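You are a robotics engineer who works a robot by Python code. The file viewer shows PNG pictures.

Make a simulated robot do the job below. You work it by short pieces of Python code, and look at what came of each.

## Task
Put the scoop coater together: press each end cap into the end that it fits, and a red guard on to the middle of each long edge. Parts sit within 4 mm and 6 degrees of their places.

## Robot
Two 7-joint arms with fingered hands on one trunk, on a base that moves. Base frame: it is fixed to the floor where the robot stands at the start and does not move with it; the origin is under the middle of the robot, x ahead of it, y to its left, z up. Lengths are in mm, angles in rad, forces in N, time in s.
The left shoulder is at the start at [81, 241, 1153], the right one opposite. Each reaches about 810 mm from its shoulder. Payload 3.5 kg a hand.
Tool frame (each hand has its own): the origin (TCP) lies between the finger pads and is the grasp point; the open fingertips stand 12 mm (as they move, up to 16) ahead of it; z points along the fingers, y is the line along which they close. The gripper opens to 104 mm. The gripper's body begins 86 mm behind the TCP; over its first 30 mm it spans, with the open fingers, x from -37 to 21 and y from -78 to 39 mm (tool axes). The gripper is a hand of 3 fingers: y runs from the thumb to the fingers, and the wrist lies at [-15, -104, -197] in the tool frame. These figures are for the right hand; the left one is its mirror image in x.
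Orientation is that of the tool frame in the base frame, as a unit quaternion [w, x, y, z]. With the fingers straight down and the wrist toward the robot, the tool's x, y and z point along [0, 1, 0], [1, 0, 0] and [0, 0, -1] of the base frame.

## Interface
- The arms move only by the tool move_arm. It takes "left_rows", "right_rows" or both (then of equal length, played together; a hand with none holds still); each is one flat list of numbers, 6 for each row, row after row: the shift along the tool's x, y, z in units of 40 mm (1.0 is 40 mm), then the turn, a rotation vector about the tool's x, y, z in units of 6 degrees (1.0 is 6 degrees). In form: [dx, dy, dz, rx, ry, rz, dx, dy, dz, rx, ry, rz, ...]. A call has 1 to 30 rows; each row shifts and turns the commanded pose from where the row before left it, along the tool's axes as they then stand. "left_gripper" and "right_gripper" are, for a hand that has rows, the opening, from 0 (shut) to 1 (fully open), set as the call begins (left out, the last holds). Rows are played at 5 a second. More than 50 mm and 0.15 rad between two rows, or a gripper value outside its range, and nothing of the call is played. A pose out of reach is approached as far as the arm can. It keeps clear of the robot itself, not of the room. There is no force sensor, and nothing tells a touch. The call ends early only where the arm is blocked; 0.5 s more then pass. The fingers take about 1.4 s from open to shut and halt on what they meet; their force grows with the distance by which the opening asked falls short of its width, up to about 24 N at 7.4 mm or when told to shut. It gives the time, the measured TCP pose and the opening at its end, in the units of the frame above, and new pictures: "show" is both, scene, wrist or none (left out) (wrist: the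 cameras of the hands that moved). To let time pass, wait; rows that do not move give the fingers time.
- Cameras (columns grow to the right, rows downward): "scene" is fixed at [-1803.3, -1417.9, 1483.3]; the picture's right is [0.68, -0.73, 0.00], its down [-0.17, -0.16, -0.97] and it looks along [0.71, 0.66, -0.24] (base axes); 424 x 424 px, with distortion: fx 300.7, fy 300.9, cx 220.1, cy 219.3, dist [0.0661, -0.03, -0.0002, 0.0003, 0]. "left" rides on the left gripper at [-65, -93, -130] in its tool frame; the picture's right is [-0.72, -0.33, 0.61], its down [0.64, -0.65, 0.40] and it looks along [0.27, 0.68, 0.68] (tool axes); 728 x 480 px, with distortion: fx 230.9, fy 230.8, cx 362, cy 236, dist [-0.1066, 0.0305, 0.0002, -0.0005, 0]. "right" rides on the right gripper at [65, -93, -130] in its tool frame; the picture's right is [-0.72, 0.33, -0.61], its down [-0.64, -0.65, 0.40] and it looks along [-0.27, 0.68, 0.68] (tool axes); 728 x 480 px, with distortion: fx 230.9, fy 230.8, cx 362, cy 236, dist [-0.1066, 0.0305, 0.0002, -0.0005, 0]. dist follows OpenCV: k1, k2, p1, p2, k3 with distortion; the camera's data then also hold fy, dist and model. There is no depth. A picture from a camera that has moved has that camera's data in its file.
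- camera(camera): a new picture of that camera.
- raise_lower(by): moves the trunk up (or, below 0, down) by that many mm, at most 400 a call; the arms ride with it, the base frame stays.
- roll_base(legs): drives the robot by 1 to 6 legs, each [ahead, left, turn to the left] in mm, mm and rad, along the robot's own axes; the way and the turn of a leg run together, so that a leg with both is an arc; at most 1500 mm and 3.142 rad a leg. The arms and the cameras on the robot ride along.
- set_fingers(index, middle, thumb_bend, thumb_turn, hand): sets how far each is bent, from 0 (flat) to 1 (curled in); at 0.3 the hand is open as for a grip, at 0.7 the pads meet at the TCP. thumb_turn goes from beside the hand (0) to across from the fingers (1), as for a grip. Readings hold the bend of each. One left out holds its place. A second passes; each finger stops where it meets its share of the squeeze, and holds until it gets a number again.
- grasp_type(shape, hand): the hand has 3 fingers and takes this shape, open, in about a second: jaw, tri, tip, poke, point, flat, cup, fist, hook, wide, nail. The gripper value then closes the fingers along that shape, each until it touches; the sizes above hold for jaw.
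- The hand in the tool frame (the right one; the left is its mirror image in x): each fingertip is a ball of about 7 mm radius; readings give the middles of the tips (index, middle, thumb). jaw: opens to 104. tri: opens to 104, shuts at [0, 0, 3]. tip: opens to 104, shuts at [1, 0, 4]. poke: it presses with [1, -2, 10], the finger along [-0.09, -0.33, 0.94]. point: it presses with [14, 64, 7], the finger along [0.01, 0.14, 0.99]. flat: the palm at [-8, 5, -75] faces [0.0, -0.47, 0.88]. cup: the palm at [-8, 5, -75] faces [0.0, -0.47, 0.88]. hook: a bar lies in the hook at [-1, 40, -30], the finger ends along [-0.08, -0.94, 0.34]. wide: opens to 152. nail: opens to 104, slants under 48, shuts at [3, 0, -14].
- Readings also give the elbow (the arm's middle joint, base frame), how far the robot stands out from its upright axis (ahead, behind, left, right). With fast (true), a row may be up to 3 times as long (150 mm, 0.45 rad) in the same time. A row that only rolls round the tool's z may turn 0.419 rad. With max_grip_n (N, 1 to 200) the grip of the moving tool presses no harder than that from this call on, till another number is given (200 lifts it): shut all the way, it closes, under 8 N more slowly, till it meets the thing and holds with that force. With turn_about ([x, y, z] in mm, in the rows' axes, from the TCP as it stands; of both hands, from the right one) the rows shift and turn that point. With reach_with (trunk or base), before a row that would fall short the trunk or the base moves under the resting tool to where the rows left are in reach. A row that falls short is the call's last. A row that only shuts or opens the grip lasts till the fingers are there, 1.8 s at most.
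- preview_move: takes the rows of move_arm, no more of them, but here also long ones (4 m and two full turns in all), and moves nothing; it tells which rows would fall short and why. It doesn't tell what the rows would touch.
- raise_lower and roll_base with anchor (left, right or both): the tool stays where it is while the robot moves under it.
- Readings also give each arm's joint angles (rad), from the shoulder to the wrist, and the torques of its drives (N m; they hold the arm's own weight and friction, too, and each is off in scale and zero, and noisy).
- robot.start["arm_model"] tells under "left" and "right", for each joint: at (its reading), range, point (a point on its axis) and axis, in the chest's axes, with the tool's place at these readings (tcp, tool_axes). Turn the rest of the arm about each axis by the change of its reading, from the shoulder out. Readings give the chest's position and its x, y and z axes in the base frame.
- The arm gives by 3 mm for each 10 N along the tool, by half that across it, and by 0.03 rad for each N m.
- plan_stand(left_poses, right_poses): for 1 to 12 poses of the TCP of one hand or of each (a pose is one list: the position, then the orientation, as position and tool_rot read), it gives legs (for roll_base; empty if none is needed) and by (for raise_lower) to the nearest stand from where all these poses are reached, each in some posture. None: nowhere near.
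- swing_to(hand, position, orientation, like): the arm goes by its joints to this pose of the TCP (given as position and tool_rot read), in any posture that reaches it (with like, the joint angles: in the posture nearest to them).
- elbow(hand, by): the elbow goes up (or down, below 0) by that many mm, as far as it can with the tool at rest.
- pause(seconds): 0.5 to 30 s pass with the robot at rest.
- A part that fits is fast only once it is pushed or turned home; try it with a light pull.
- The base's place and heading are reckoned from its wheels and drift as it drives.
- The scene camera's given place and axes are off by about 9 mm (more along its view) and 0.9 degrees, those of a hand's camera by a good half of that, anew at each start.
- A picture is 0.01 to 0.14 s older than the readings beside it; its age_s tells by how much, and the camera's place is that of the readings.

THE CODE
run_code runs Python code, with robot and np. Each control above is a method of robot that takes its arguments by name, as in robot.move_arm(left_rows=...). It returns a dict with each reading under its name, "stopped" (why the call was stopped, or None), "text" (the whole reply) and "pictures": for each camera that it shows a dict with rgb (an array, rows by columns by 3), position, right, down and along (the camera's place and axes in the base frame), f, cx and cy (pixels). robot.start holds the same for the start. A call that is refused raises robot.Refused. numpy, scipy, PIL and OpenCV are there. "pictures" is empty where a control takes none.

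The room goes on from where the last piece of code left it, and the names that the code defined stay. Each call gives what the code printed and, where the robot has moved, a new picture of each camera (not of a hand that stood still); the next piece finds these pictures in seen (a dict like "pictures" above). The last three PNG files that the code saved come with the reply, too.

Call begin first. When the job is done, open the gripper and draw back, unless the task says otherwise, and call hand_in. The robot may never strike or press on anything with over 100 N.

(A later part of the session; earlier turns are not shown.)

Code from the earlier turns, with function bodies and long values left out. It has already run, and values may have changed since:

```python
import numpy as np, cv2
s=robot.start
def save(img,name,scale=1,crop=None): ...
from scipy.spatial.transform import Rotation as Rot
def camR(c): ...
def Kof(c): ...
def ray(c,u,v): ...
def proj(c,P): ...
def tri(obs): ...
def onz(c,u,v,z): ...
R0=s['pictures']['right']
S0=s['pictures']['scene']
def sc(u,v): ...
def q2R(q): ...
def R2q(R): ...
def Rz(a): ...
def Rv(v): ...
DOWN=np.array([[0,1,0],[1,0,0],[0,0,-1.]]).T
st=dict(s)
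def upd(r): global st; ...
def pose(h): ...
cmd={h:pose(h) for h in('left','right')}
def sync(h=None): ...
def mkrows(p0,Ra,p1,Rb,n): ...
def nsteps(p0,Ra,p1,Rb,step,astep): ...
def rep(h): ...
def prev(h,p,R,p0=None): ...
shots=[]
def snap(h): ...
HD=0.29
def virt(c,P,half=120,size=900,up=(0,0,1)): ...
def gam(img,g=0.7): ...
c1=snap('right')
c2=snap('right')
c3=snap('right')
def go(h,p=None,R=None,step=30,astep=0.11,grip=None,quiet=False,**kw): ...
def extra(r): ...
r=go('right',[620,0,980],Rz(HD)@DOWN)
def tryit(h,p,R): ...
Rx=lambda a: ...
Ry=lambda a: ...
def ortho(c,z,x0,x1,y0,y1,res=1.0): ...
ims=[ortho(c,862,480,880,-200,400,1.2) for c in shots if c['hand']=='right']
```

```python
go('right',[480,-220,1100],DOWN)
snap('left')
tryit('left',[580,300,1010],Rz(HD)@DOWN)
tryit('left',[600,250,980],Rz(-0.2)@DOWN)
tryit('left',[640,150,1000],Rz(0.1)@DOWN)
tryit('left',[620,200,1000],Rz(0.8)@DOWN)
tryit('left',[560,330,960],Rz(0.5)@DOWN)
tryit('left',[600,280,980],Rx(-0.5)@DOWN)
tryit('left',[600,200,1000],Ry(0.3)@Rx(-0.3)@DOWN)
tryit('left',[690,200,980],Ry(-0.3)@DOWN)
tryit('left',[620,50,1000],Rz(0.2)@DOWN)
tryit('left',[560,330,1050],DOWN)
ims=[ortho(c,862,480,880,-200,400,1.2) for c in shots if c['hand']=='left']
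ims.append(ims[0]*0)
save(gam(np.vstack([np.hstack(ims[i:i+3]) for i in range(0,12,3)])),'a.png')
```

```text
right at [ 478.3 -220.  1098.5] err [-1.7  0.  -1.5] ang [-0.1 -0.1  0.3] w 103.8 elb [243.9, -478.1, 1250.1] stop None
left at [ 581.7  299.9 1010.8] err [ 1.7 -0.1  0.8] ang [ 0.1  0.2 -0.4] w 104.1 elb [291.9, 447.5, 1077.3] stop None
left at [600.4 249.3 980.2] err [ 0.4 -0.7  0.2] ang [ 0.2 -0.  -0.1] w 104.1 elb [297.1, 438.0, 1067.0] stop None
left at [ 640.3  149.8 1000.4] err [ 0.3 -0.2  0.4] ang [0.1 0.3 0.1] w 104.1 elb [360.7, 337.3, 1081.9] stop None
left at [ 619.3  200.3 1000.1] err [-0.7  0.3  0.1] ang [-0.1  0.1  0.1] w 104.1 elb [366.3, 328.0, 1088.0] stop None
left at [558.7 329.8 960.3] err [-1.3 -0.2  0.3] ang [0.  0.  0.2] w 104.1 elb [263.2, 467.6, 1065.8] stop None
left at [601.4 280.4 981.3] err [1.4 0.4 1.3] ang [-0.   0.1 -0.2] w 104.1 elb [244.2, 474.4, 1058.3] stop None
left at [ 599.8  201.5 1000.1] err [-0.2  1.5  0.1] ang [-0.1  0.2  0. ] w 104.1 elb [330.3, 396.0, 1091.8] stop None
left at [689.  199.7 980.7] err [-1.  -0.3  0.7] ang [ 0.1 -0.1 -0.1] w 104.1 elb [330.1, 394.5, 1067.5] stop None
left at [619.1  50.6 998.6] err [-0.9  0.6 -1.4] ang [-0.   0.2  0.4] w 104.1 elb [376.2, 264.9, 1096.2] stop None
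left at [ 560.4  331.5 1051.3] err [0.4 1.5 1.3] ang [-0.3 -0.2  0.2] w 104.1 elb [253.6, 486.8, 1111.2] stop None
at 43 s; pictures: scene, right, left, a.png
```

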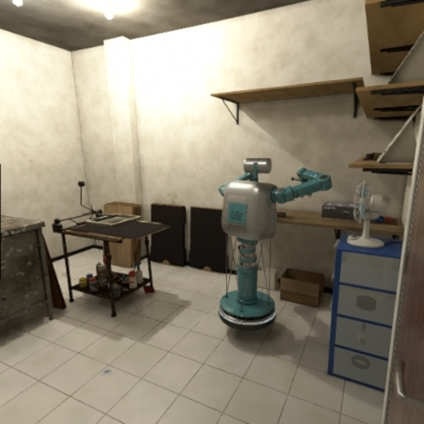

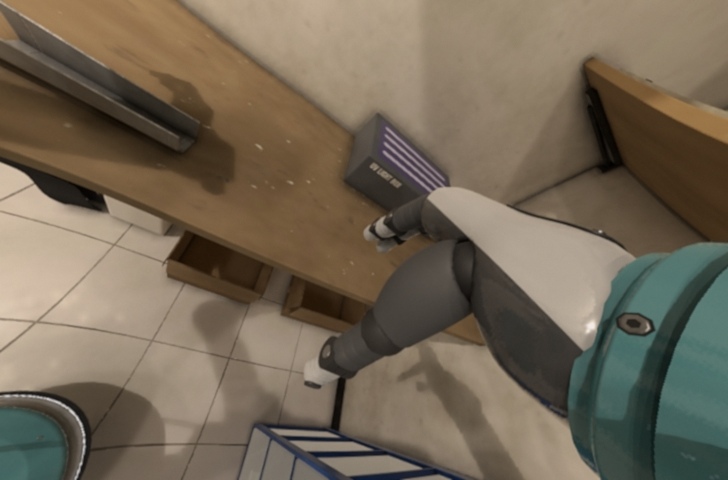

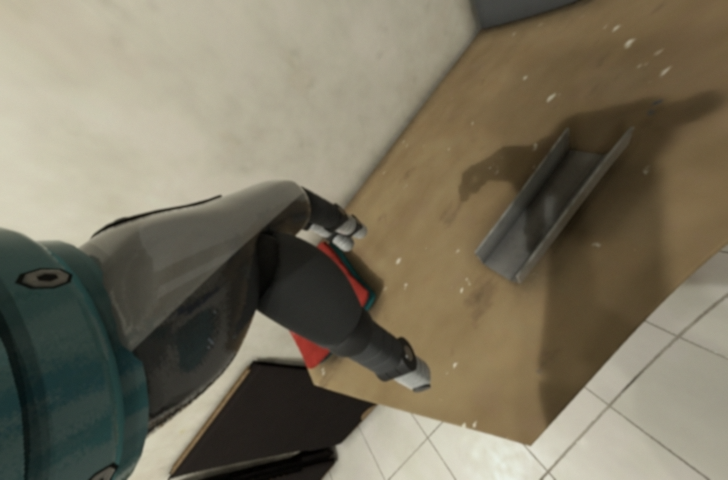

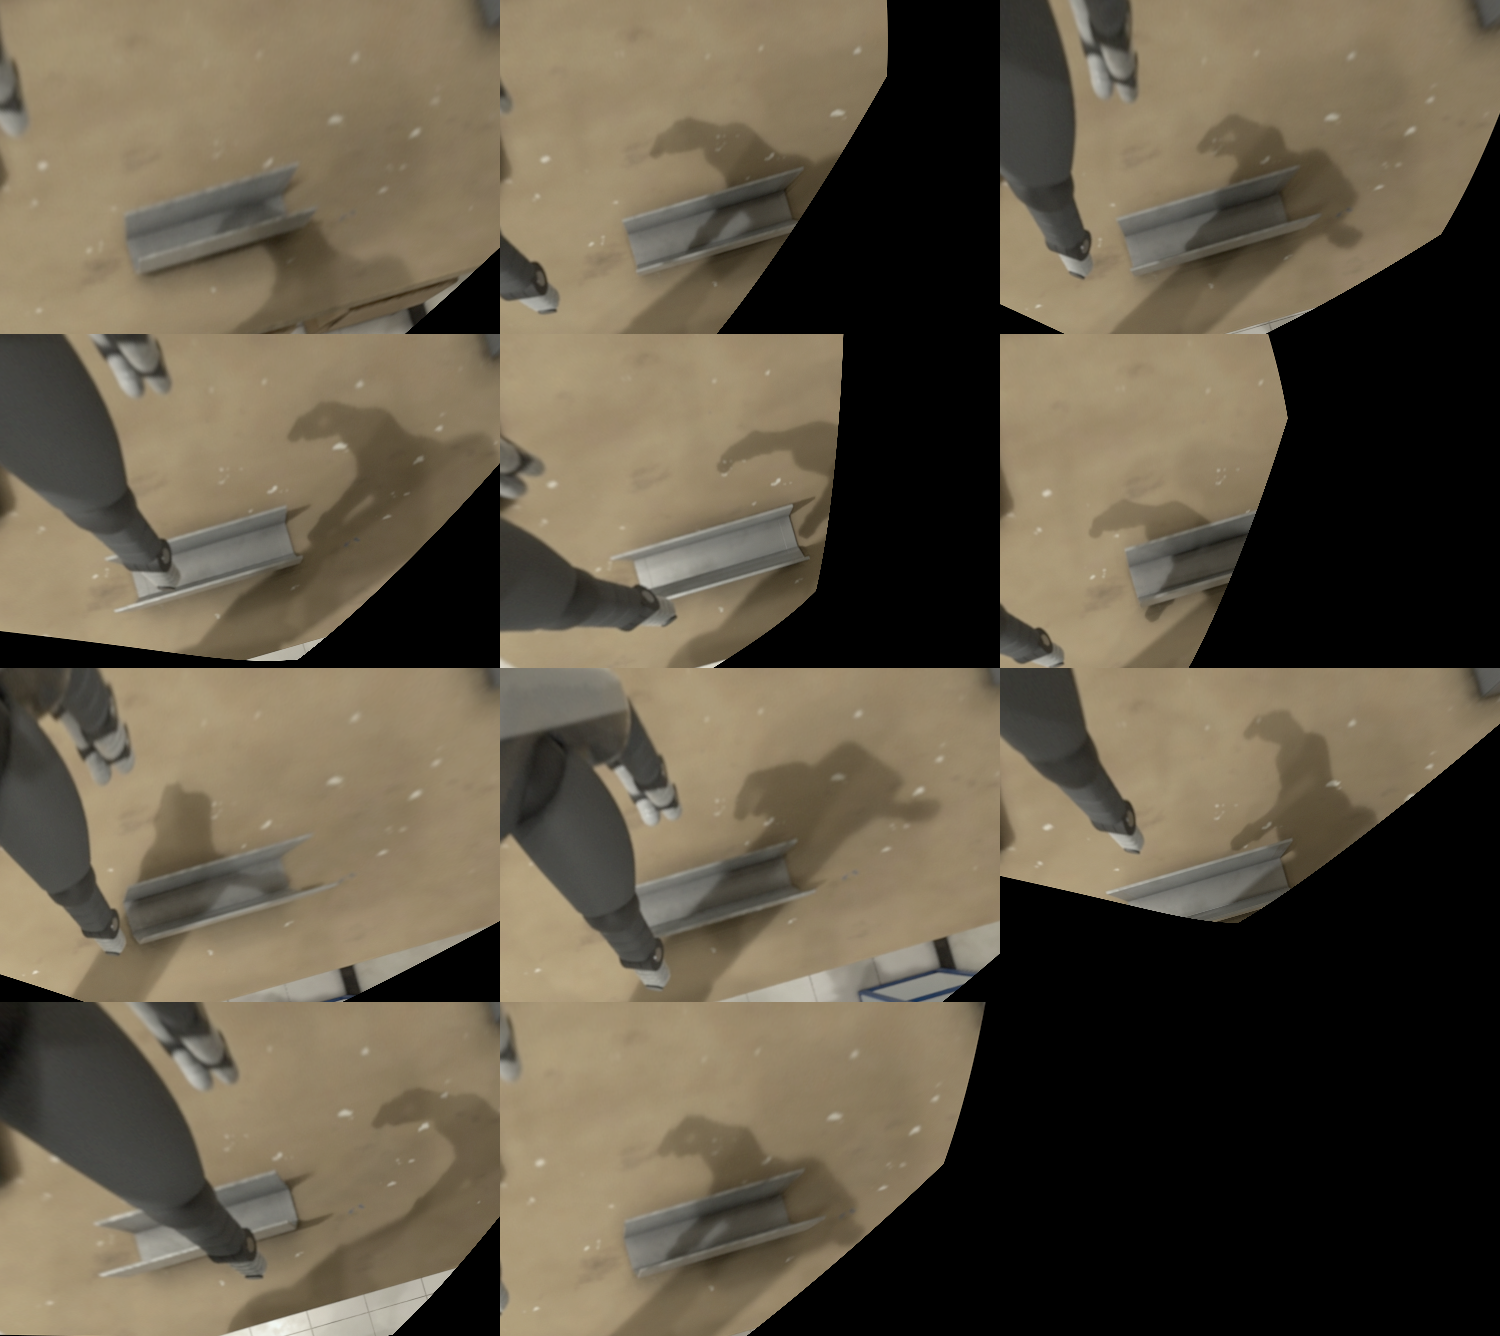

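```python
from scipy import ndimage as ndi
from scipy.optimize import least_squares
def specks(c,z,box=(440,960,-350,480),thr=0.05):
    x0,x1,y0,y1=box;res=0.7
    o=ortho(c,z,x0,x1,y0,y1,res).astype(np.float32)
    B=o[...,2]+o[...,1];bg=cv2.medianBlur((B/2).astype(np.uint8),31).astype(np.float32)*2
    d=cv2.GaussianBlur((B-bg)/(bg+10),(0,0),1.8)
    ratio=(o[...,0]+1)/(o[...,2]+1);bench=(ratio>1.38)&(ratio<2.8)&(o[...,0]>30)&(o[...,1]>0.6*o[...,0])
    mx=(d==ndi.maximum_filter(d,15))&(d>thr);out=[]
    yy,xx=np.mgrid[-20:21,-20:21];rr=np.hypot(yy,xx);ring=(rr>13)&(rr<=20)
    for i,j in zip(*np.nonzero(mx)):
        if i<20 or j<20 or i>=d.shape[0]-20 or j>=d.shape[1]-20: continue
        if bench[i-20:i+21,j-20:j+21][ring].mean()<0.98: continue
        b=B[i-20:i+21,j-20:j+21][ring]
        if b.std()/b.mean()>0.06: continue
        w=d[i-20:i+21,j-20:j+21];lab,_=ndi.label(w>0.5*d[i,j]);m=lab==lab[20,20]
        if (m&(rr>13)).any(): continue
        w=(w-0.5*d[i,j])*m;ci=i+(w*yy).sum()/w.sum();cj=j+(w*xx).sum()/w.sum()
        P=np.array([x1-ci*res,y1-cj*res,z]);out.append((P,proj(c,P)[0],d[i,j]))
    return out
for c in shots: c['sp']=specks(c,862)
print([len(c['sp']) for c in shots])
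# nominal mounts
mount={}
for h in('left','right'):
    ts=[c['tR'].T@(c['position']-c['tp']) for c in shots if c['hand']==h];Rs=Rot.from_matrix([c['tR'].T@camR(c) for c in shots if c['hand']==h])
    mount[h]=(np.mean(ts,0),Rs.mean().as_matrix());print(h,np.mean(ts,0),np.std(ts,0).round(2),np.degrees((Rs*Rs.mean().inv()).magnitude()).round(2))
im=np.full((520*2,830*2,3),255,np.uint8)
for c in shots:
    for P,uv,a in c['sp']: cv2.circle(im,(int((480-P[1])*2),int((960-P[0])*2)),2 if a<0.12 else 4,(255,0,0) if c['hand']=='right' else (0,0,255),1)
save(im,'a.png')
```

```text
[19, 19, 19, 18, 20, 17, 17, 20, 14, 19, 16, 24, 24, 15, 18, 18, 11, 15, 19, 22, 17, 22, 24]
left [ -66.2  -93.3 -129.7] [0.6 0.9 1. ] [0.1 0.5 0.1 0.2 0.1 0.2 0.2 0.3 0.1 0.3 0.3]
right [  65.4  -93.4 -129.8] [1.  1.  0.8] [0.1 0.1 0.1 0.1 0.1 0.2 0.2 0.4 0.1 0.1 0.2 0.1]
at 43 s; pictures: a.png
```

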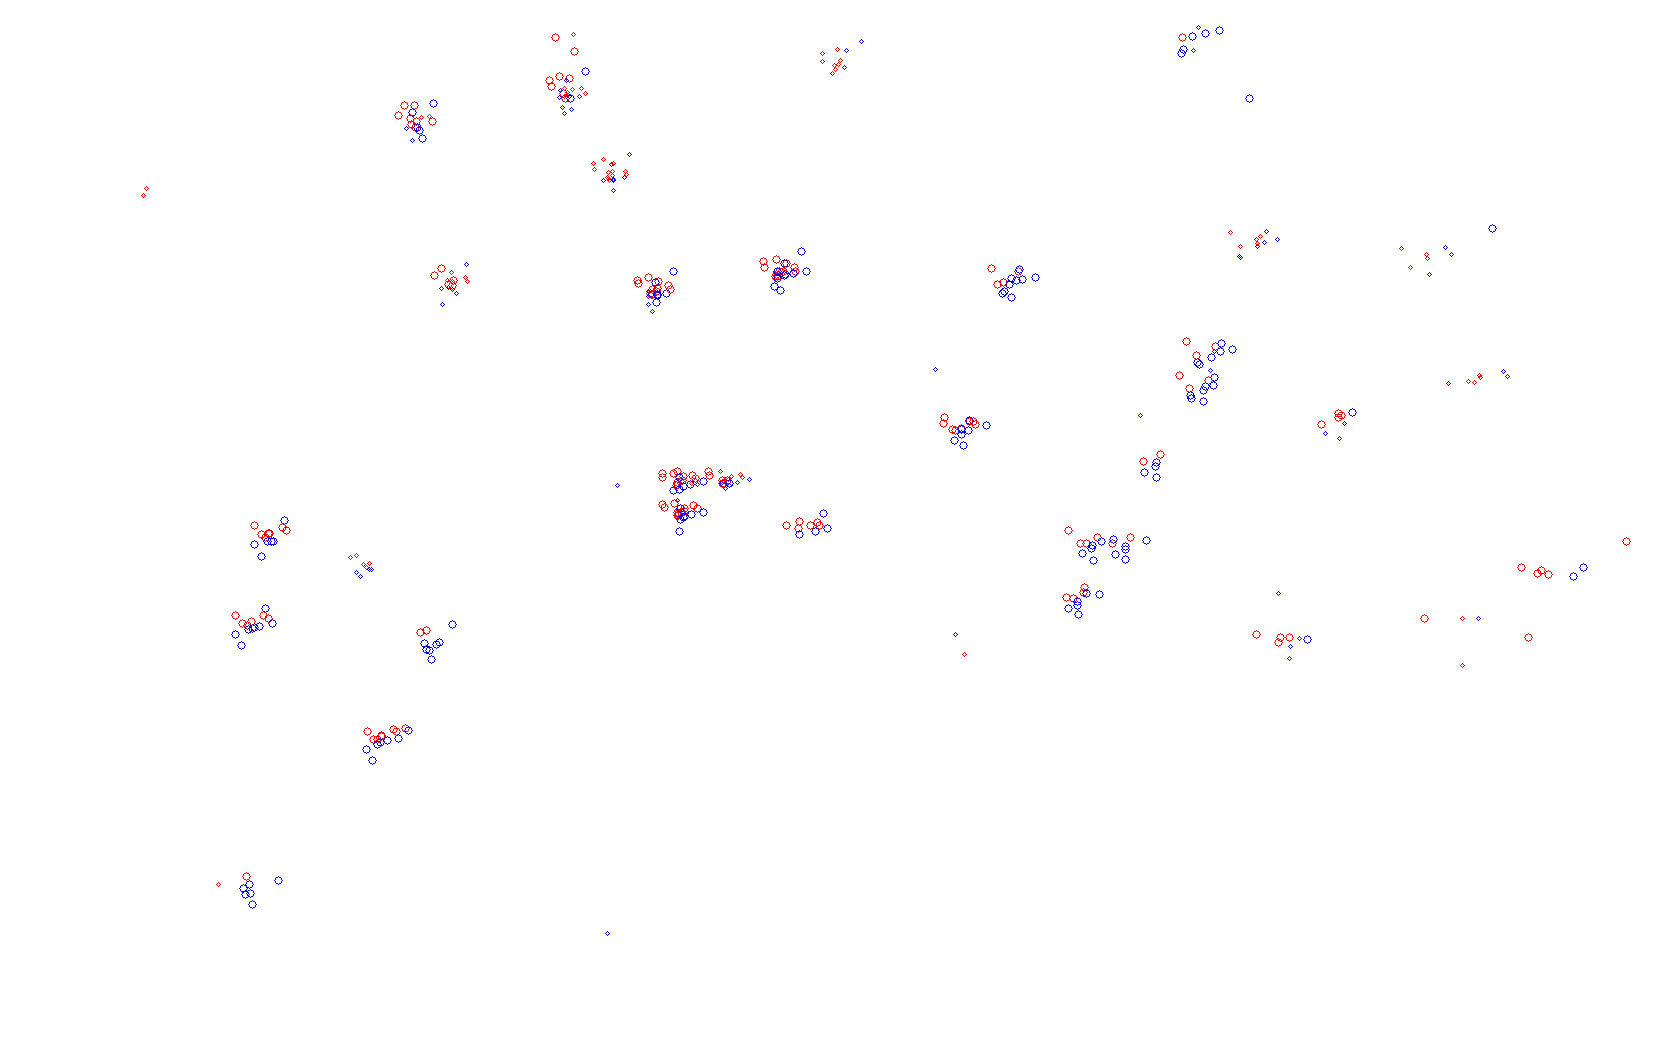

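```python
print(robot.camera(camera='right').keys())
for h in('left','right'):
    c=s['pictures'][h];R=q2R(s[h+'_tool_rot']);print(h,R.T@(c['position']-s[h+'_position']),(R.T@camR(c)).T.round(4).tolist())
def withpose(c,p,R):
    d=dict(c);d['position']=p;d['right'],d['down'],d['along']=R.T;return d
def orth(R):
    u,_,v=np.linalg.svd(R);return u@v
def corr(c,x):
    R=orth(camR(c));return withpose(c,c['position']+R@x[:3],R@Rv(x[3:6]*1e-3))
seeds=[(416,122),(610,172),(836,62),(1195,42),(452,283),(655,290),(782,270),(1012,282),(1256,243),(962,428),(1338,417),(1155,467),(268,535),(365,568),(252,627),(430,645),(385,738),(250,890),(682,513),(810,525),(1080,600),(1285,640),(1543,572),(1478,378),(1430,258),(1205,356),(1200,390)]
LM=np.array([[960-v/2,480-u/2] for u,v in seeds])
def assoc(cs,LM,z,tol):
    ob=[]
    for k,c in enumerate(cs):
        if not len(c['sp']):continue
        P=np.array([onz(c,*uv,z)[:2] for _,uv,_ in c['sp']])
        D=np.linalg.norm(P[:,None]-LM[None],axis=2)
        for j in range(len(LM)):
            i=D[:,j].argmin()
            if D[i,j]<tol and D[i].argmin()==j: ob.append((k,j,c['sp'][i][1]))
    return ob
def BA(cs,ob,LM,x0,free=True):
    n=len(LM);ks=np.array([o[0] for o in ob]);js=np.array([o[1] for o in ob]);uv=np.array([o[2] for o in ob])
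    def f(x):
        L=np.c_[x[13:13+2*n].reshape(n,2),np.full(n,x[12])];r=[]
        for k,c in enumerate(cs):
            cc=corr(c,x[:6] if c['hand']=='left' else x[6:12])
            if free: cc=corr(cc,x[13+2*n+6*k:19+2*n+6*k])
            m=ks==k;r.append(((proj(cc,L[js[m]])-uv[m])/0.3).ravel())
        r.append(x[:12]/np.tile([5,5,5,10,10,10],2));r.append((x[13:13+2*n]-LM.ravel())/100)
        if free:r.append(x[13+2*n:]/np.tile([.5,.5,.5,1.5,1.5,1.5],len(cs)))
        return np.concatenate(r)
    x=np.r_[x0,LM.ravel(),np.zeros(6*len(cs) if free else 0)]
    return least_squares(f,x,loss='soft_l1',f_scale=1.5,max_nfev=30)
x0=np.r_[np.zeros(12),862];cs=shots
for tol,fr in((10,False),(5,False),(4,True)):
    cc=[corr(c,x0[:6] if c['hand']=='left' else x0[6:12]) for c in cs]
    ob=assoc(cc,LM,x0[12],tol);sol=BA(cs,ob,LM,x0,fr);x0=sol.x[:13];LM=sol.x[13:13+2*len(LM)].reshape(-1,2)
    print(len(ob),x0.round(2),'med px',np.median(np.abs(sol.fun[:2*len(ob)]))*0.3)
print('sd',np.sqrt(np.diag(np.linalg.inv(sol.jac.T@sol.jac)))[:13].round(2))
print(sol.x[13+2*len(LM):].reshape(-1,6))
```

```text
dict_keys(['stopped', 'text', 'taken', 'pictures'])
left [ -66.7  -92.1 -129.2] [[-0.7195, -0.3264, 0.613], [0.6401, -0.6541, 0.4031], [0.2694, 0.6824, 0.6795]]
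right [  64.6  -93.4 -131. ] [[-0.7192, 0.3262, -0.6135], [-0.6409, -0.6526, 0.4043], [-0.2685, 0.6839, 0.6784]]
274 [ -6.2  -2.7   7.4  -1.7 -11.2  -4.2   3.5  -3.5   2.5   2.1  -1.9  -4.3 850.9] med px 0.297008262066754
323 [ -6.6  -1.2   7.9   0.7 -11.1  -4.8   2.6  -4.2   1.6   0.3   0.6  -5.1 850.2] med px 0.2988806217242512
323 [ -5.   -1.1   7.9   0.7 -13.2  -5.6   2.6  -3.6   2.1   1.6   0.1  -6.4 850.1] med px 0.06276948803554205
sd [0.7 0.6 0.7 1.1 1.1 1.2 0.6 0.6 0.7 1.1 1.  1.2 0.8]
[[ 0.3 -0.   1.   0.4  0.9 -1.1]
 [ 0.3  0.2  0.2 -1.1  0.7  0.3]
 [-1.2  0.6 -0.8 -1.6 -0.6  0.8]
 [-0.3  0.1 -0.2  0.1 -0.6  0.8]
 [ 0.3 -0.1 -1.   0.3 -0.1 -0. ]
 [ 0.4 -0.1 -0.3  1.3  1.9 -1.3]
 [-0.1 -0.8  0.4  1.1 -0.9  0.9]
 [ 0.5 -0.1 -0.1 -0.1  0.3  0.8]
 [-0.1  0.3 -0.  -1.5 -0.4  0.5]
 [-0.4 -0.1  0.6  0.2 -0.  -1.2]
 [-0.  -0.   0.1  0.3 -0.5  0.2]
 [-0.1 -0.2  0.1  0.4 -0.3 -1.1]
 [-0.2  0.2 -0.6  1.2  0.8  0.3]
 [ 0.2 -0.4  0.4  0.3 -0.4 -0.2]
 [-0.3  0.4 -0.3 -0.1  1.   0.2]
 [-0.4  0.2 -0.2 -0.2 -0.4  0.5]
 [ 0.1 -0.1  1.2 -0.3 -0.4 -0. ]
 [-0.1 -0.5  0.5  0.9 -0.7 -0.2]
 [-0.1 -0.1 -0.3 -0.3 -0.8  0.8]
 [ 0.1 -0.2 -0.5  0.5  0.2 -0.8]
 [ 0.   0.1 -0.9  0.   1.1 -0.5]
 [-0.2  0.6  0.6 -0.8 -0.7 -0.4]
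 [ 1.5 -0.1  0.4 -1.2  0.3  0.2]]
at 43 s; pictures: none, as the robot has not moved
```

```python
CAL={'left':x0[:6].copy(),'right':x0[6:12].copy()};ZB=850.1;LM0=LM.copy()
pp=sol.x[13+2*len(LM):].reshape(-1,6)
CS=[corr(corr(c,CAL[c['hand']]),pp[k]) for k,c in enumerate(shots)]
def snap(h,wait=0.5):
    if wait: upd(robot.pause(seconds=wait))
    c=dict(robot.camera(camera=h)['pictures'][h]);c['hand']=h
    if h!='scene':
        c['tp'],c['tR']=pose(h);c['raw']=dict(c);c=corr(c,CAL[h])
    c['id']=len(CS);CS.append(c);return c
def grid(v,step=100):
    im=gam(v['rgb']).copy()
    for x in range(0,im.shape[1],step):
        cv2.line(im,(x,0),(x,8),(255,255,0),1);cv2.putText(im,str(x),(x+2,20),0,0.35,(255,255,0))
    for y in range(0,im.shape[0],step):
        cv2.line(im,(0,y),(8,y),(255,255,0),1);cv2.putText(im,str(y),(10,y+4),0,0.35,(255,255,0))
    return im
V=[virt(CS[i],[612,65,875],55,500) for i in(1,2,5,6,8,15)]
save(np.vstack([np.hstack([grid(v) for v in V[:3]]),np.hstack([grid(v) for v in V[3:]])]),'a.png')
W=[virt(CS[i],[562,250,875],55,500) for i in(1,2,9,13,17,18)]
save(np.vstack([np.hstack([grid(v) for v in W[:3]]),np.hstack([grid(v) for v in W[3:]])]),'b.png')
```

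```text
at 43 s; pictures: a.png, b.png
```

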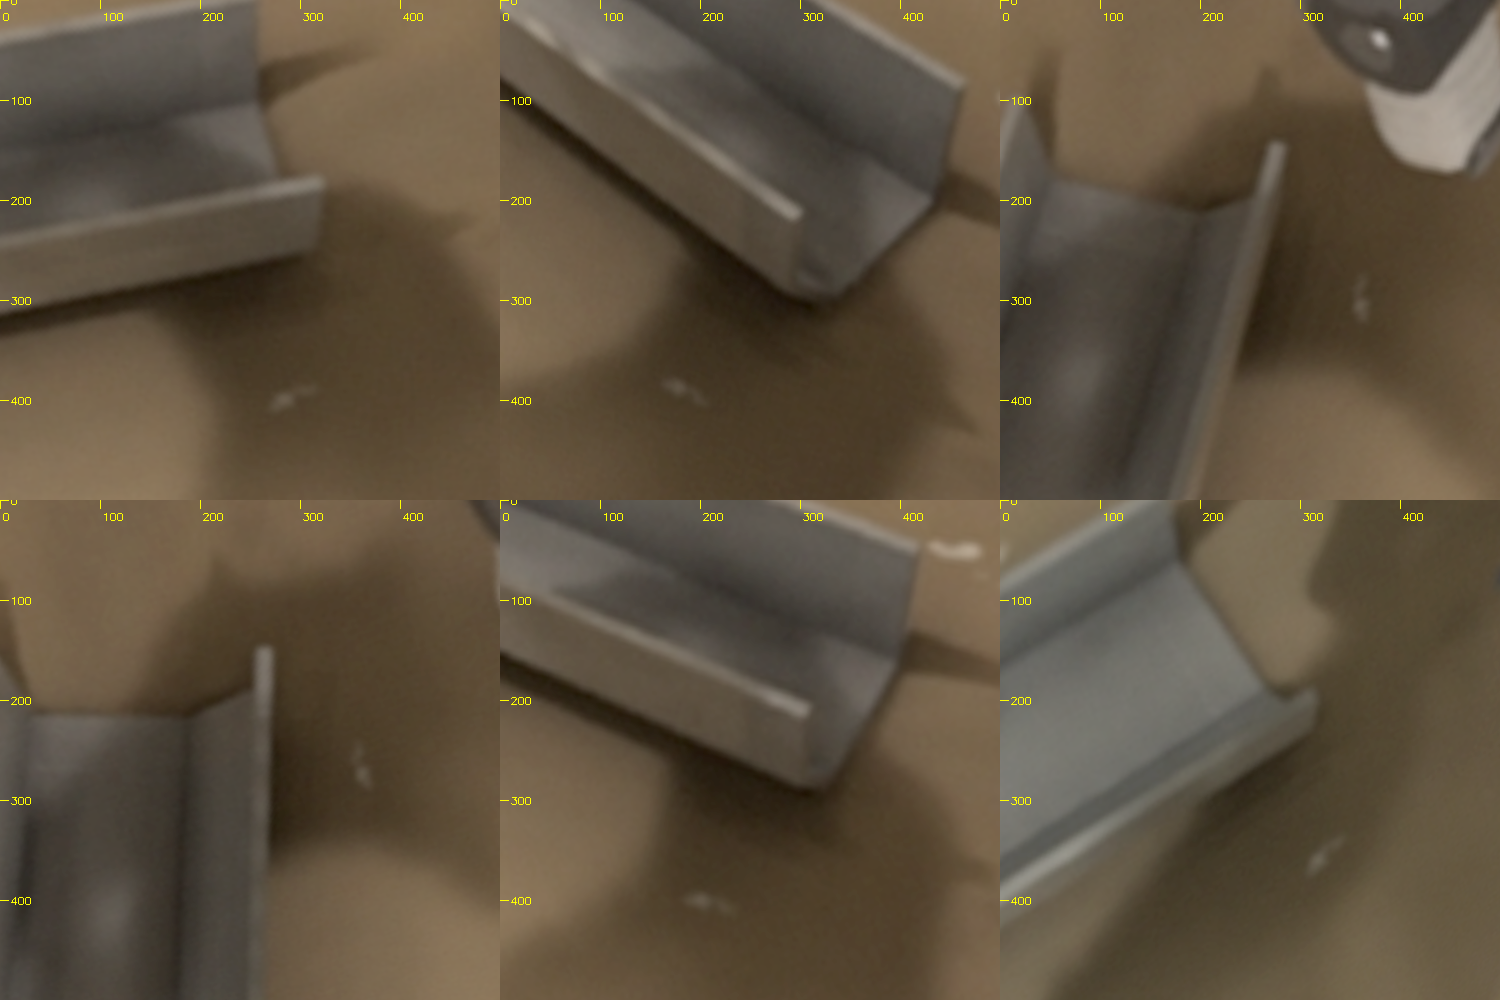

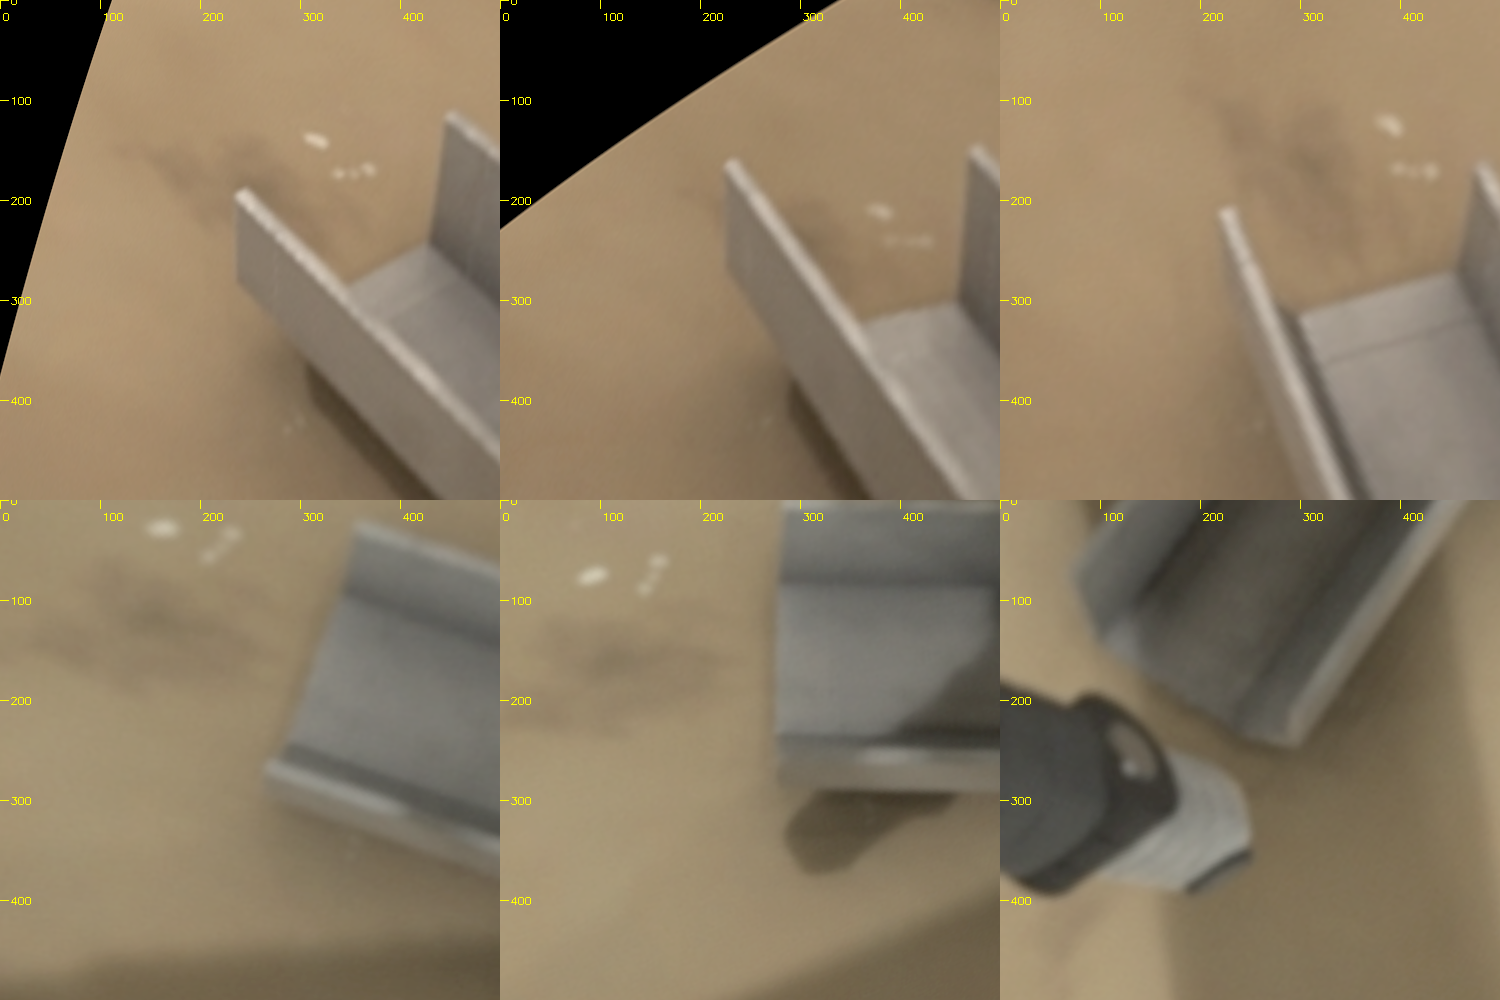

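```python
def T(name,obs):
    P,e=tri(obs);print(name,P,np.round(e,1));return P
nr=T('near right top',[(V[0],323,181),(V[1],298,215),(V[2],278,143),(V[3],265,148),(V[4],306,212)])
fr=T('far right top',[(V[1],461,81),(V[4],418,49),(V[2],22,103)])
T('far right inner bottom',[(V[0],255,103),(V[1],430,200),(V[2],50,178),(V[3],28,215),(V[4],395,160),(V[5],175,60)])
T('right chamfer inner bottom',[(V[2],195,212),(V[3],188,216),(V[5],268,190)])
T('near right outer lower',[(V[0],317,245),(V[1],292,295),(V[4],303,285)])
nl=T('near left top',[(W[0],241,191),(W[1],231,160),(W[2],227,208),(W[3],265,265)])
fl=T('far left top',[(W[0],449,113),(W[1],474,147),(W[2],482,164),(W[3],357,24)])
T('far left inner bottom',[(W[0],430,243),(W[1],458,302),(W[2],458,271),(W[3],343,95),(W[4],279,86)])
T('near left outer lower',[(W[0],237,281),(W[1],226,267),(W[3],266,298),(W[4],277,287)])
print(np.linalg.norm(nl-nr),np.linalg.norm(fl-fr),np.linalg.norm(nl-fl),np.linalg.norm(nr-fr),np.degrees(np.arctan2(*(nl-nr)[[1,0]])),np.degrees(np.arctan2(*(fl-fr)[[1,0]])),(nl+nr+fl+fr)/4)
```

```text
near right top [613.8  50.9 902.2] [0.4 0.6 0.1 0.6 0.2]
far right top [667.8  67.7 894.5] [0.8 0.5 1. ]
far right inner bottom [667.5  67.8 852.8] [0.4 0.5 0.3 0.2 0.3 0.2]
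right chamfer inner bottom [631.8  55.  848.7] [1.9 0.5 1.4]
near right outer lower [613.7  50.2 875.2] [0.3 0.2 0.2]
near left top [557.3 242.1 901.9] [0.3 0.5 0.2 0.6]
far left top [611.7 258.  894.2] [0.3 0.3 0.4 0.1]
far left inner bottom [610.6 257.3 853.3] [0.2 0.6 0.5 0.3 0.9]
near left outer lower [555.8 241.1 876.2] [0.3 0.6 0.8 0.6]
199.47110353985445 198.40860673623024 57.26389091249077 57.04804797123939 106.46991641212507 106.40587567866187 [612.6 154.7 898.2]
at 43 s; pictures: none, as the robot has not moved
```

```python
TR0=dict(c=np.array([612.6,154.7,ZB]),hd=np.radians(16.44));HD=TR0['hd']
def uvz(P): return Rz(-HD)@np.array(P,float)
def xyz(u,v,z): return Rz(HD)@np.array([u,v,z],float)
a=snap('right');R0c=corr(R0,CAL['right'])
print('shelf',uvz(T('',[(R0c,574,142),(CS[11],652,68),(a,587,60)])))
print('cab foot',uvz(T('',[(R0c,284,435),(CS[11],262,456),(a,256,425)])))
go('right',[480,-300,1100],Rz(-0.9)@DOWN);b=snap('right');save(b['rgb'],'a.png',2)
```

```text
[1179.9 -397.  1391.8] [4.2 4.9 3.7]
shelf [1019.3 -714.7 1391.8]
 [ 341.4 -619.4  -31.4] [1.7 2.1 0.9]
cab foot [ 152.2 -690.7  -31.4]
right at [ 479.  -298.9 1100.1] err [-1.   1.1  0.1] ang [0.1 0.  0.2] w 103.8 elb [247.5, -460.2, 1277.2] stop None
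at 46 s; pictures: scene, right, a.png
```

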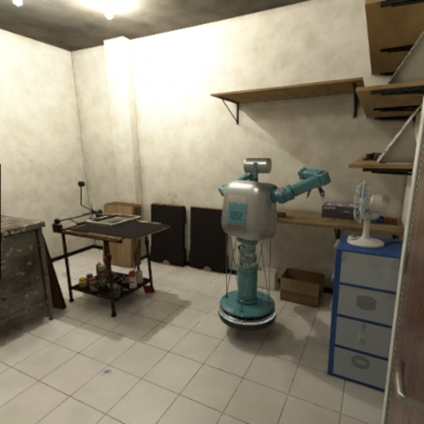

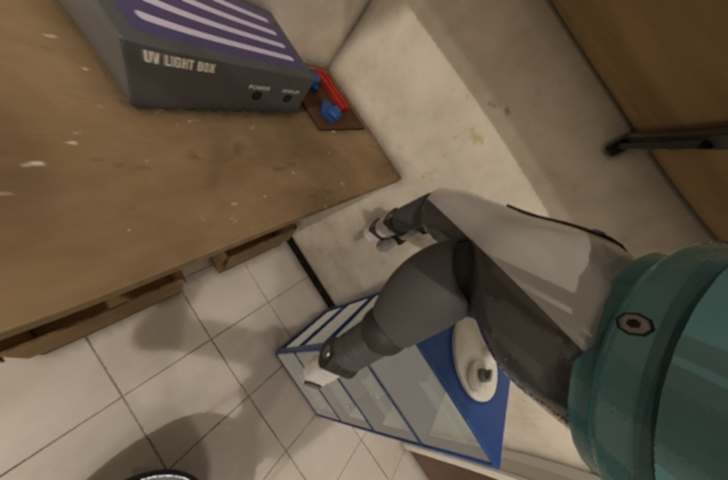

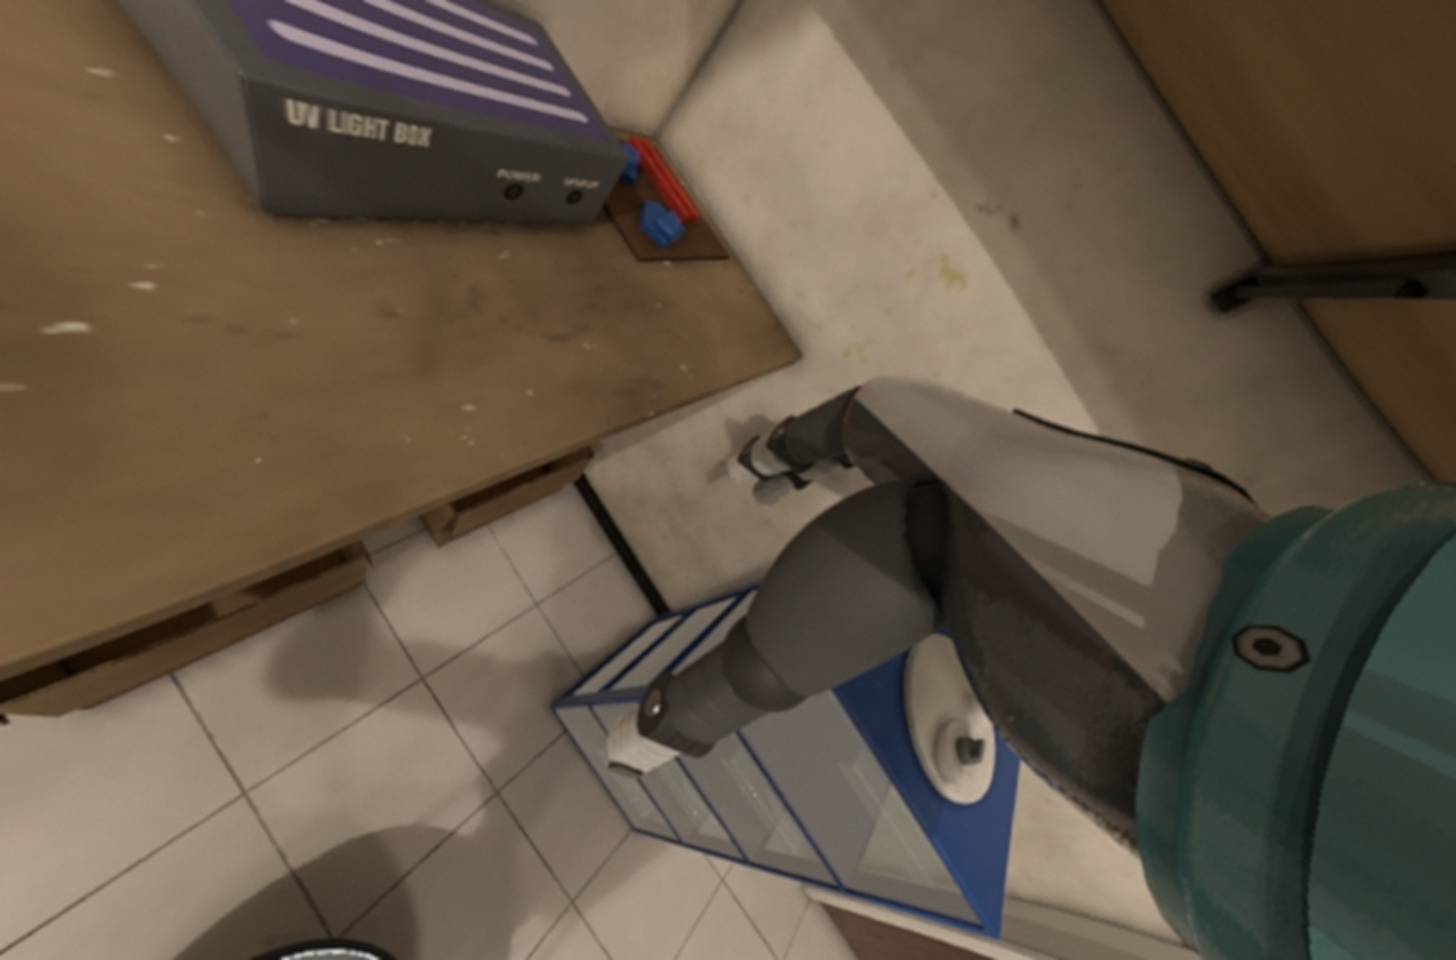

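```python
def o2(c,u,v,z): return uvz(onz(c,u/2-.25,v/2-.25,z))
for n,(u,v),z in [('mat fl',(638,260),853),('mat fr',(729,257),853),('cap1',(661,226),865),('cap2',(628,165),865),('guard near',(690,218),865),('guard far',(637,143),865),('bench fr',(802,356),850),('box fl',(264,211),850),('box fr',(592,224),850),('room corner',(657,137),850),('cab foot1',(555,707),0),('cab foot2',(633,829),0),('cab foot3',(667,613),0),('card',(445,545),220),('card',(365,575),220),('card',(5,715),220)]:
    print(n,o2(b,u,v,z))
print('cab top',uvz(T('',[(b,499,469),(S0,*sc(690,545))])))
print('box top',[o2(b,243,72,z) for z in(930,950,970)],[o2(b,628,150,z) for z in(930,950,970)])
print(robot.roll_base.__doc__)
```

```text
mat fl [ 723.7 -812.   853. ]
mat fr [  727.  -1037.6   853. ]
cap1 [ 776.4 -890.5  865. ]
cap2 [ 900.7 -909.3  865. ]
guard near [ 798. -978.  865.]
guard far [ 960.9 -972.2  865. ]
bench fr [  513.1 -1067.1   850. ]
box fl [ 791.8 -428.3  850. ]
box fr [ 789. -774.  850.]
room corner [ 1016.1 -1075.1   850. ]
cab foot1 [ 151.8 -675.8    0. ]
cab foot2 [-212.8 -666.2    0. ]
cab foot3 [  150.5 -1093.7     0. ]
card [ 592.1 -598.1  220. ]
card [ 605.1 -453.5  220. ]
card [ 626.6 -103.8  220. ]
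 [ -42.5 -734.7  868.5] [11.1 11.1]
cab top [-248.7 -692.6  868.5]
box top [array([ 832.5, -441.5,  930. ]), array([ 803.8, -433.1,  950. ]), array([ 775.2, -424.8,  970. ])] [array([ 842.3, -825. ,  930. ]), array([ 813. , -791.2,  950. ]), array([ 783.7, -757.4,  970. ])]
None
at 46 s; pictures: none, as the robot has not moved
```

```python
def base(): 
    x,y,h=st['robot x, y, heading'];return np.r_[uvz([x,y,0])[:2],h-HD]
def drive(u,v,h=0,**kw):
    x,y,th=st['robot x, y, heading'];d=Rz(-th)@(xyz(u,v,0)-[x,y,0]);dth=h+HD-th
    # arc compensation
    if abs(dth)>1e-3:
        d=Rz(-dth/2)@d*(dth/2)/np.sin(dth/2)
    r=upd(robot.roll_base(legs=[[float(d[0]),float(d[1]),float(dth)]],**kw));sync();print('base',base().round(3).tolist(),st['robot x, y, heading'],r['stopped'],extra(r));return r
go('right',[480,-260,1030],Rz(-0.3)@DOWN)
go('left',[480,300,1060],DOWN)
drive(0,0,0)
drive(220,-100,0)
drive(230,-390,0)
print(uvz(pose('right')[0]),uvz(st['right_elbow']),st['stands out'])
b=snap('right');save(b['rgb'],'a.png',2)
```

```text
right at [ 479.5 -260.2 1029.3] err [-0.5 -0.2 -0.7] ang [-0.  -0.2  0.4] w 103.8 elb [234.4, -487.3, 1237.7] stop None
left at [ 480.7  299.6 1059.4] err [ 0.7 -0.4 -0.6] ang [-0.1 -0.2  0.3] w 104.1 elb [228.2, 507.1, 1119.0] stop None
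base [1.969, -1.102, 0.004] [2.2, -0.5, 0.291] None []
base [212.828, -100.96, 0.0] [232.7, -36.6, 0.287] None []
base [234.986, -393.699, 0.0] [336.8, -311.1, 0.287] None []
[ 710.7 -646.8 1029.1] [ 465.7 -874.1 1239.4] [556.0, 240.0, 582.0, 554.0]
at 56 s; pictures: scene, right, left, a.png
```

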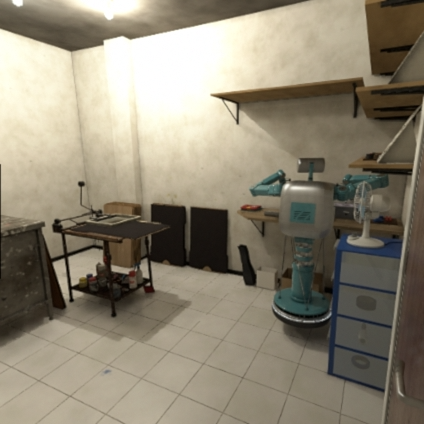

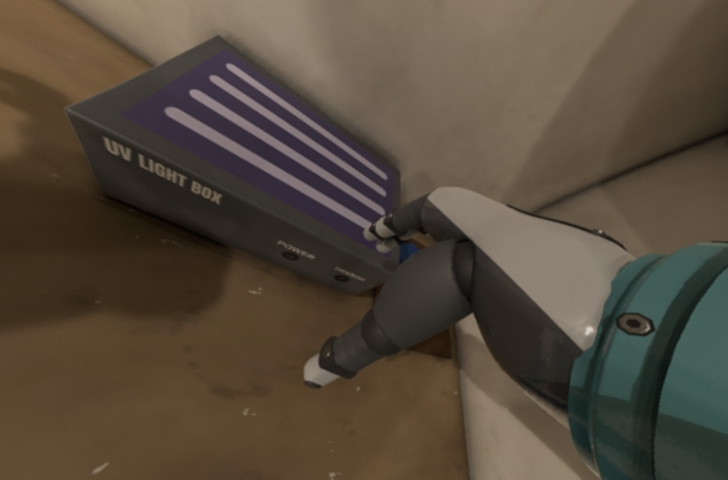

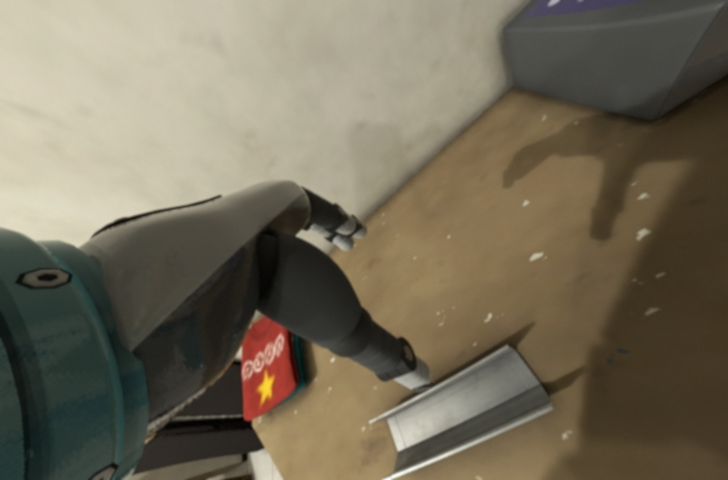

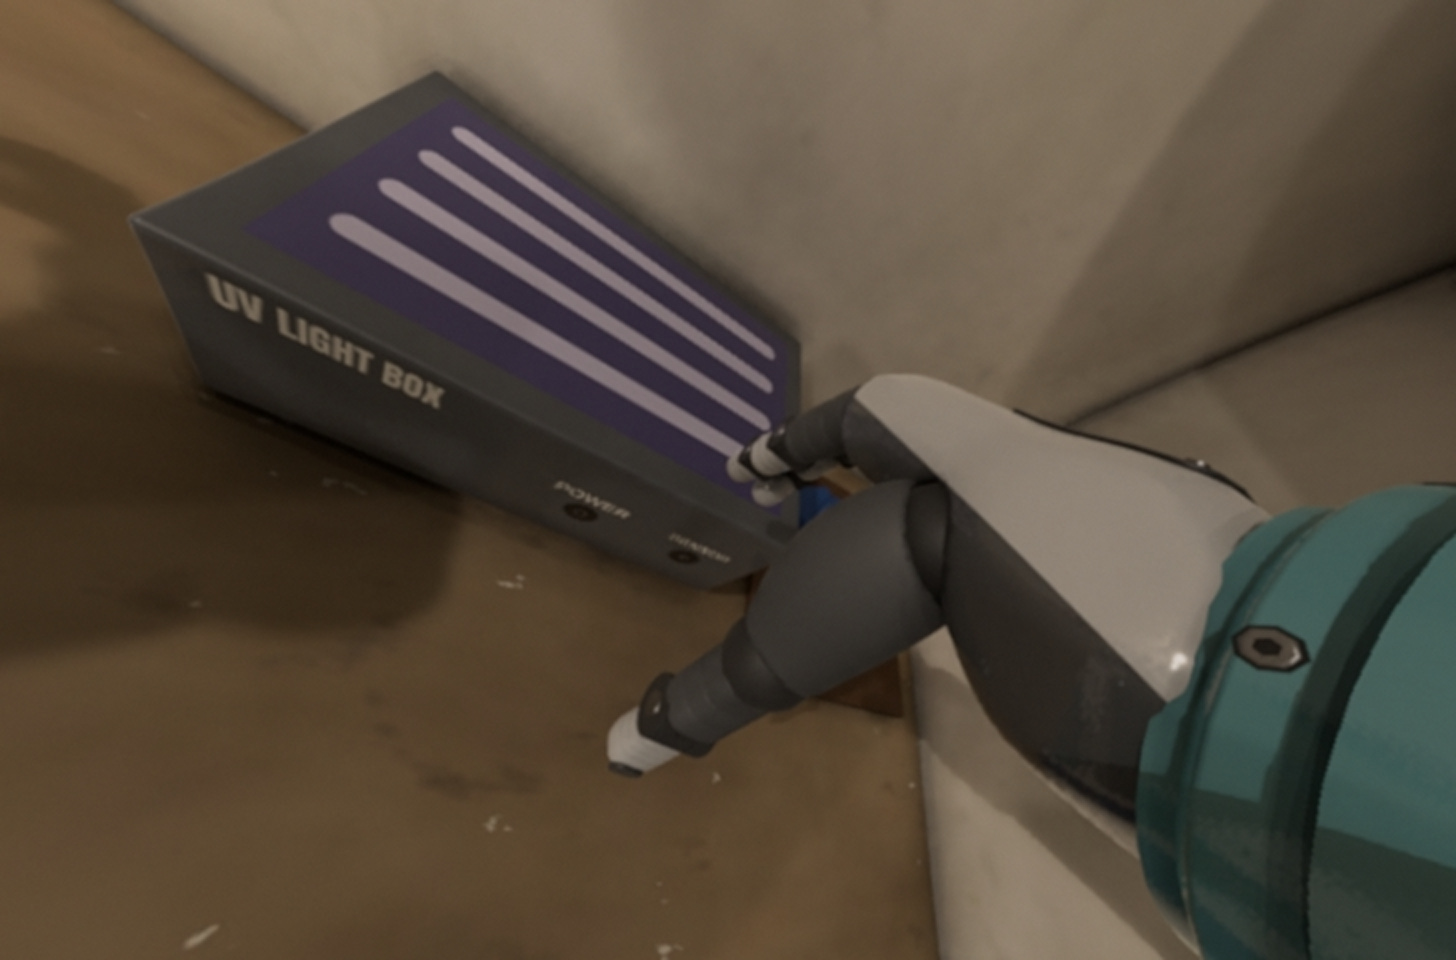

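```python
def RD(yaw=0): return Rz(HD+yaw)@DOWN
def rep(h):
    p,R=pose(h);pc,Rc=cmd[h]
    print(h,'uvz',uvz(p),'err',uvz(p-pc),'ang',np.degrees(uvz(Rot.from_matrix(R@Rc.T).as_rotvec())),'w',st[h+'_grip_width'],'elb',uvz(st[h+'_elbow']).round(),'q',np.round(st[h+'_joint angles'],2).tolist())
go('right',xyz(740,-730,1020),RD(-0.6))
go('right',xyz(760,-800,1010),RD(-0.6))
if uvz(st['right_elbow'])[1]>-950: go('right',xyz(760,-880,1000),RD(-0.6))
b=snap('right');save(gam(b['rgb']),'a.png',2)
```

```text
right uvz [ 740.4 -732.3 1019.3] err [ 0.4 -2.3 -0.7] ang [ 0.1 -0.2 -0. ] w 103.8 elb [ 451. -885. 1218.] q [2.29, 1.12, -1.98, 2.08, -1.98, 1.51, -1.6]
right uvz [ 759.  -801.2 1010.7] err [-1.  -1.2  0.7] ang [-0.2 -0.2 -0.1] w 103.8 elb [ 425. -904. 1204.] q [2.31, 1.23, -2.04, 1.93, -2.0, 1.38, -1.82]
right uvz [ 761.2 -883.3 1000.4] err [ 1.2 -3.3  0.4] ang [ 0.  -0.1 -0.1] w 103.8 elb [ 399. -920. 1184.] q [2.28, 1.36, -2.03, 1.78, -2.01, 1.27, -2.07]
at 59 s; pictures: scene, right, a.png
```

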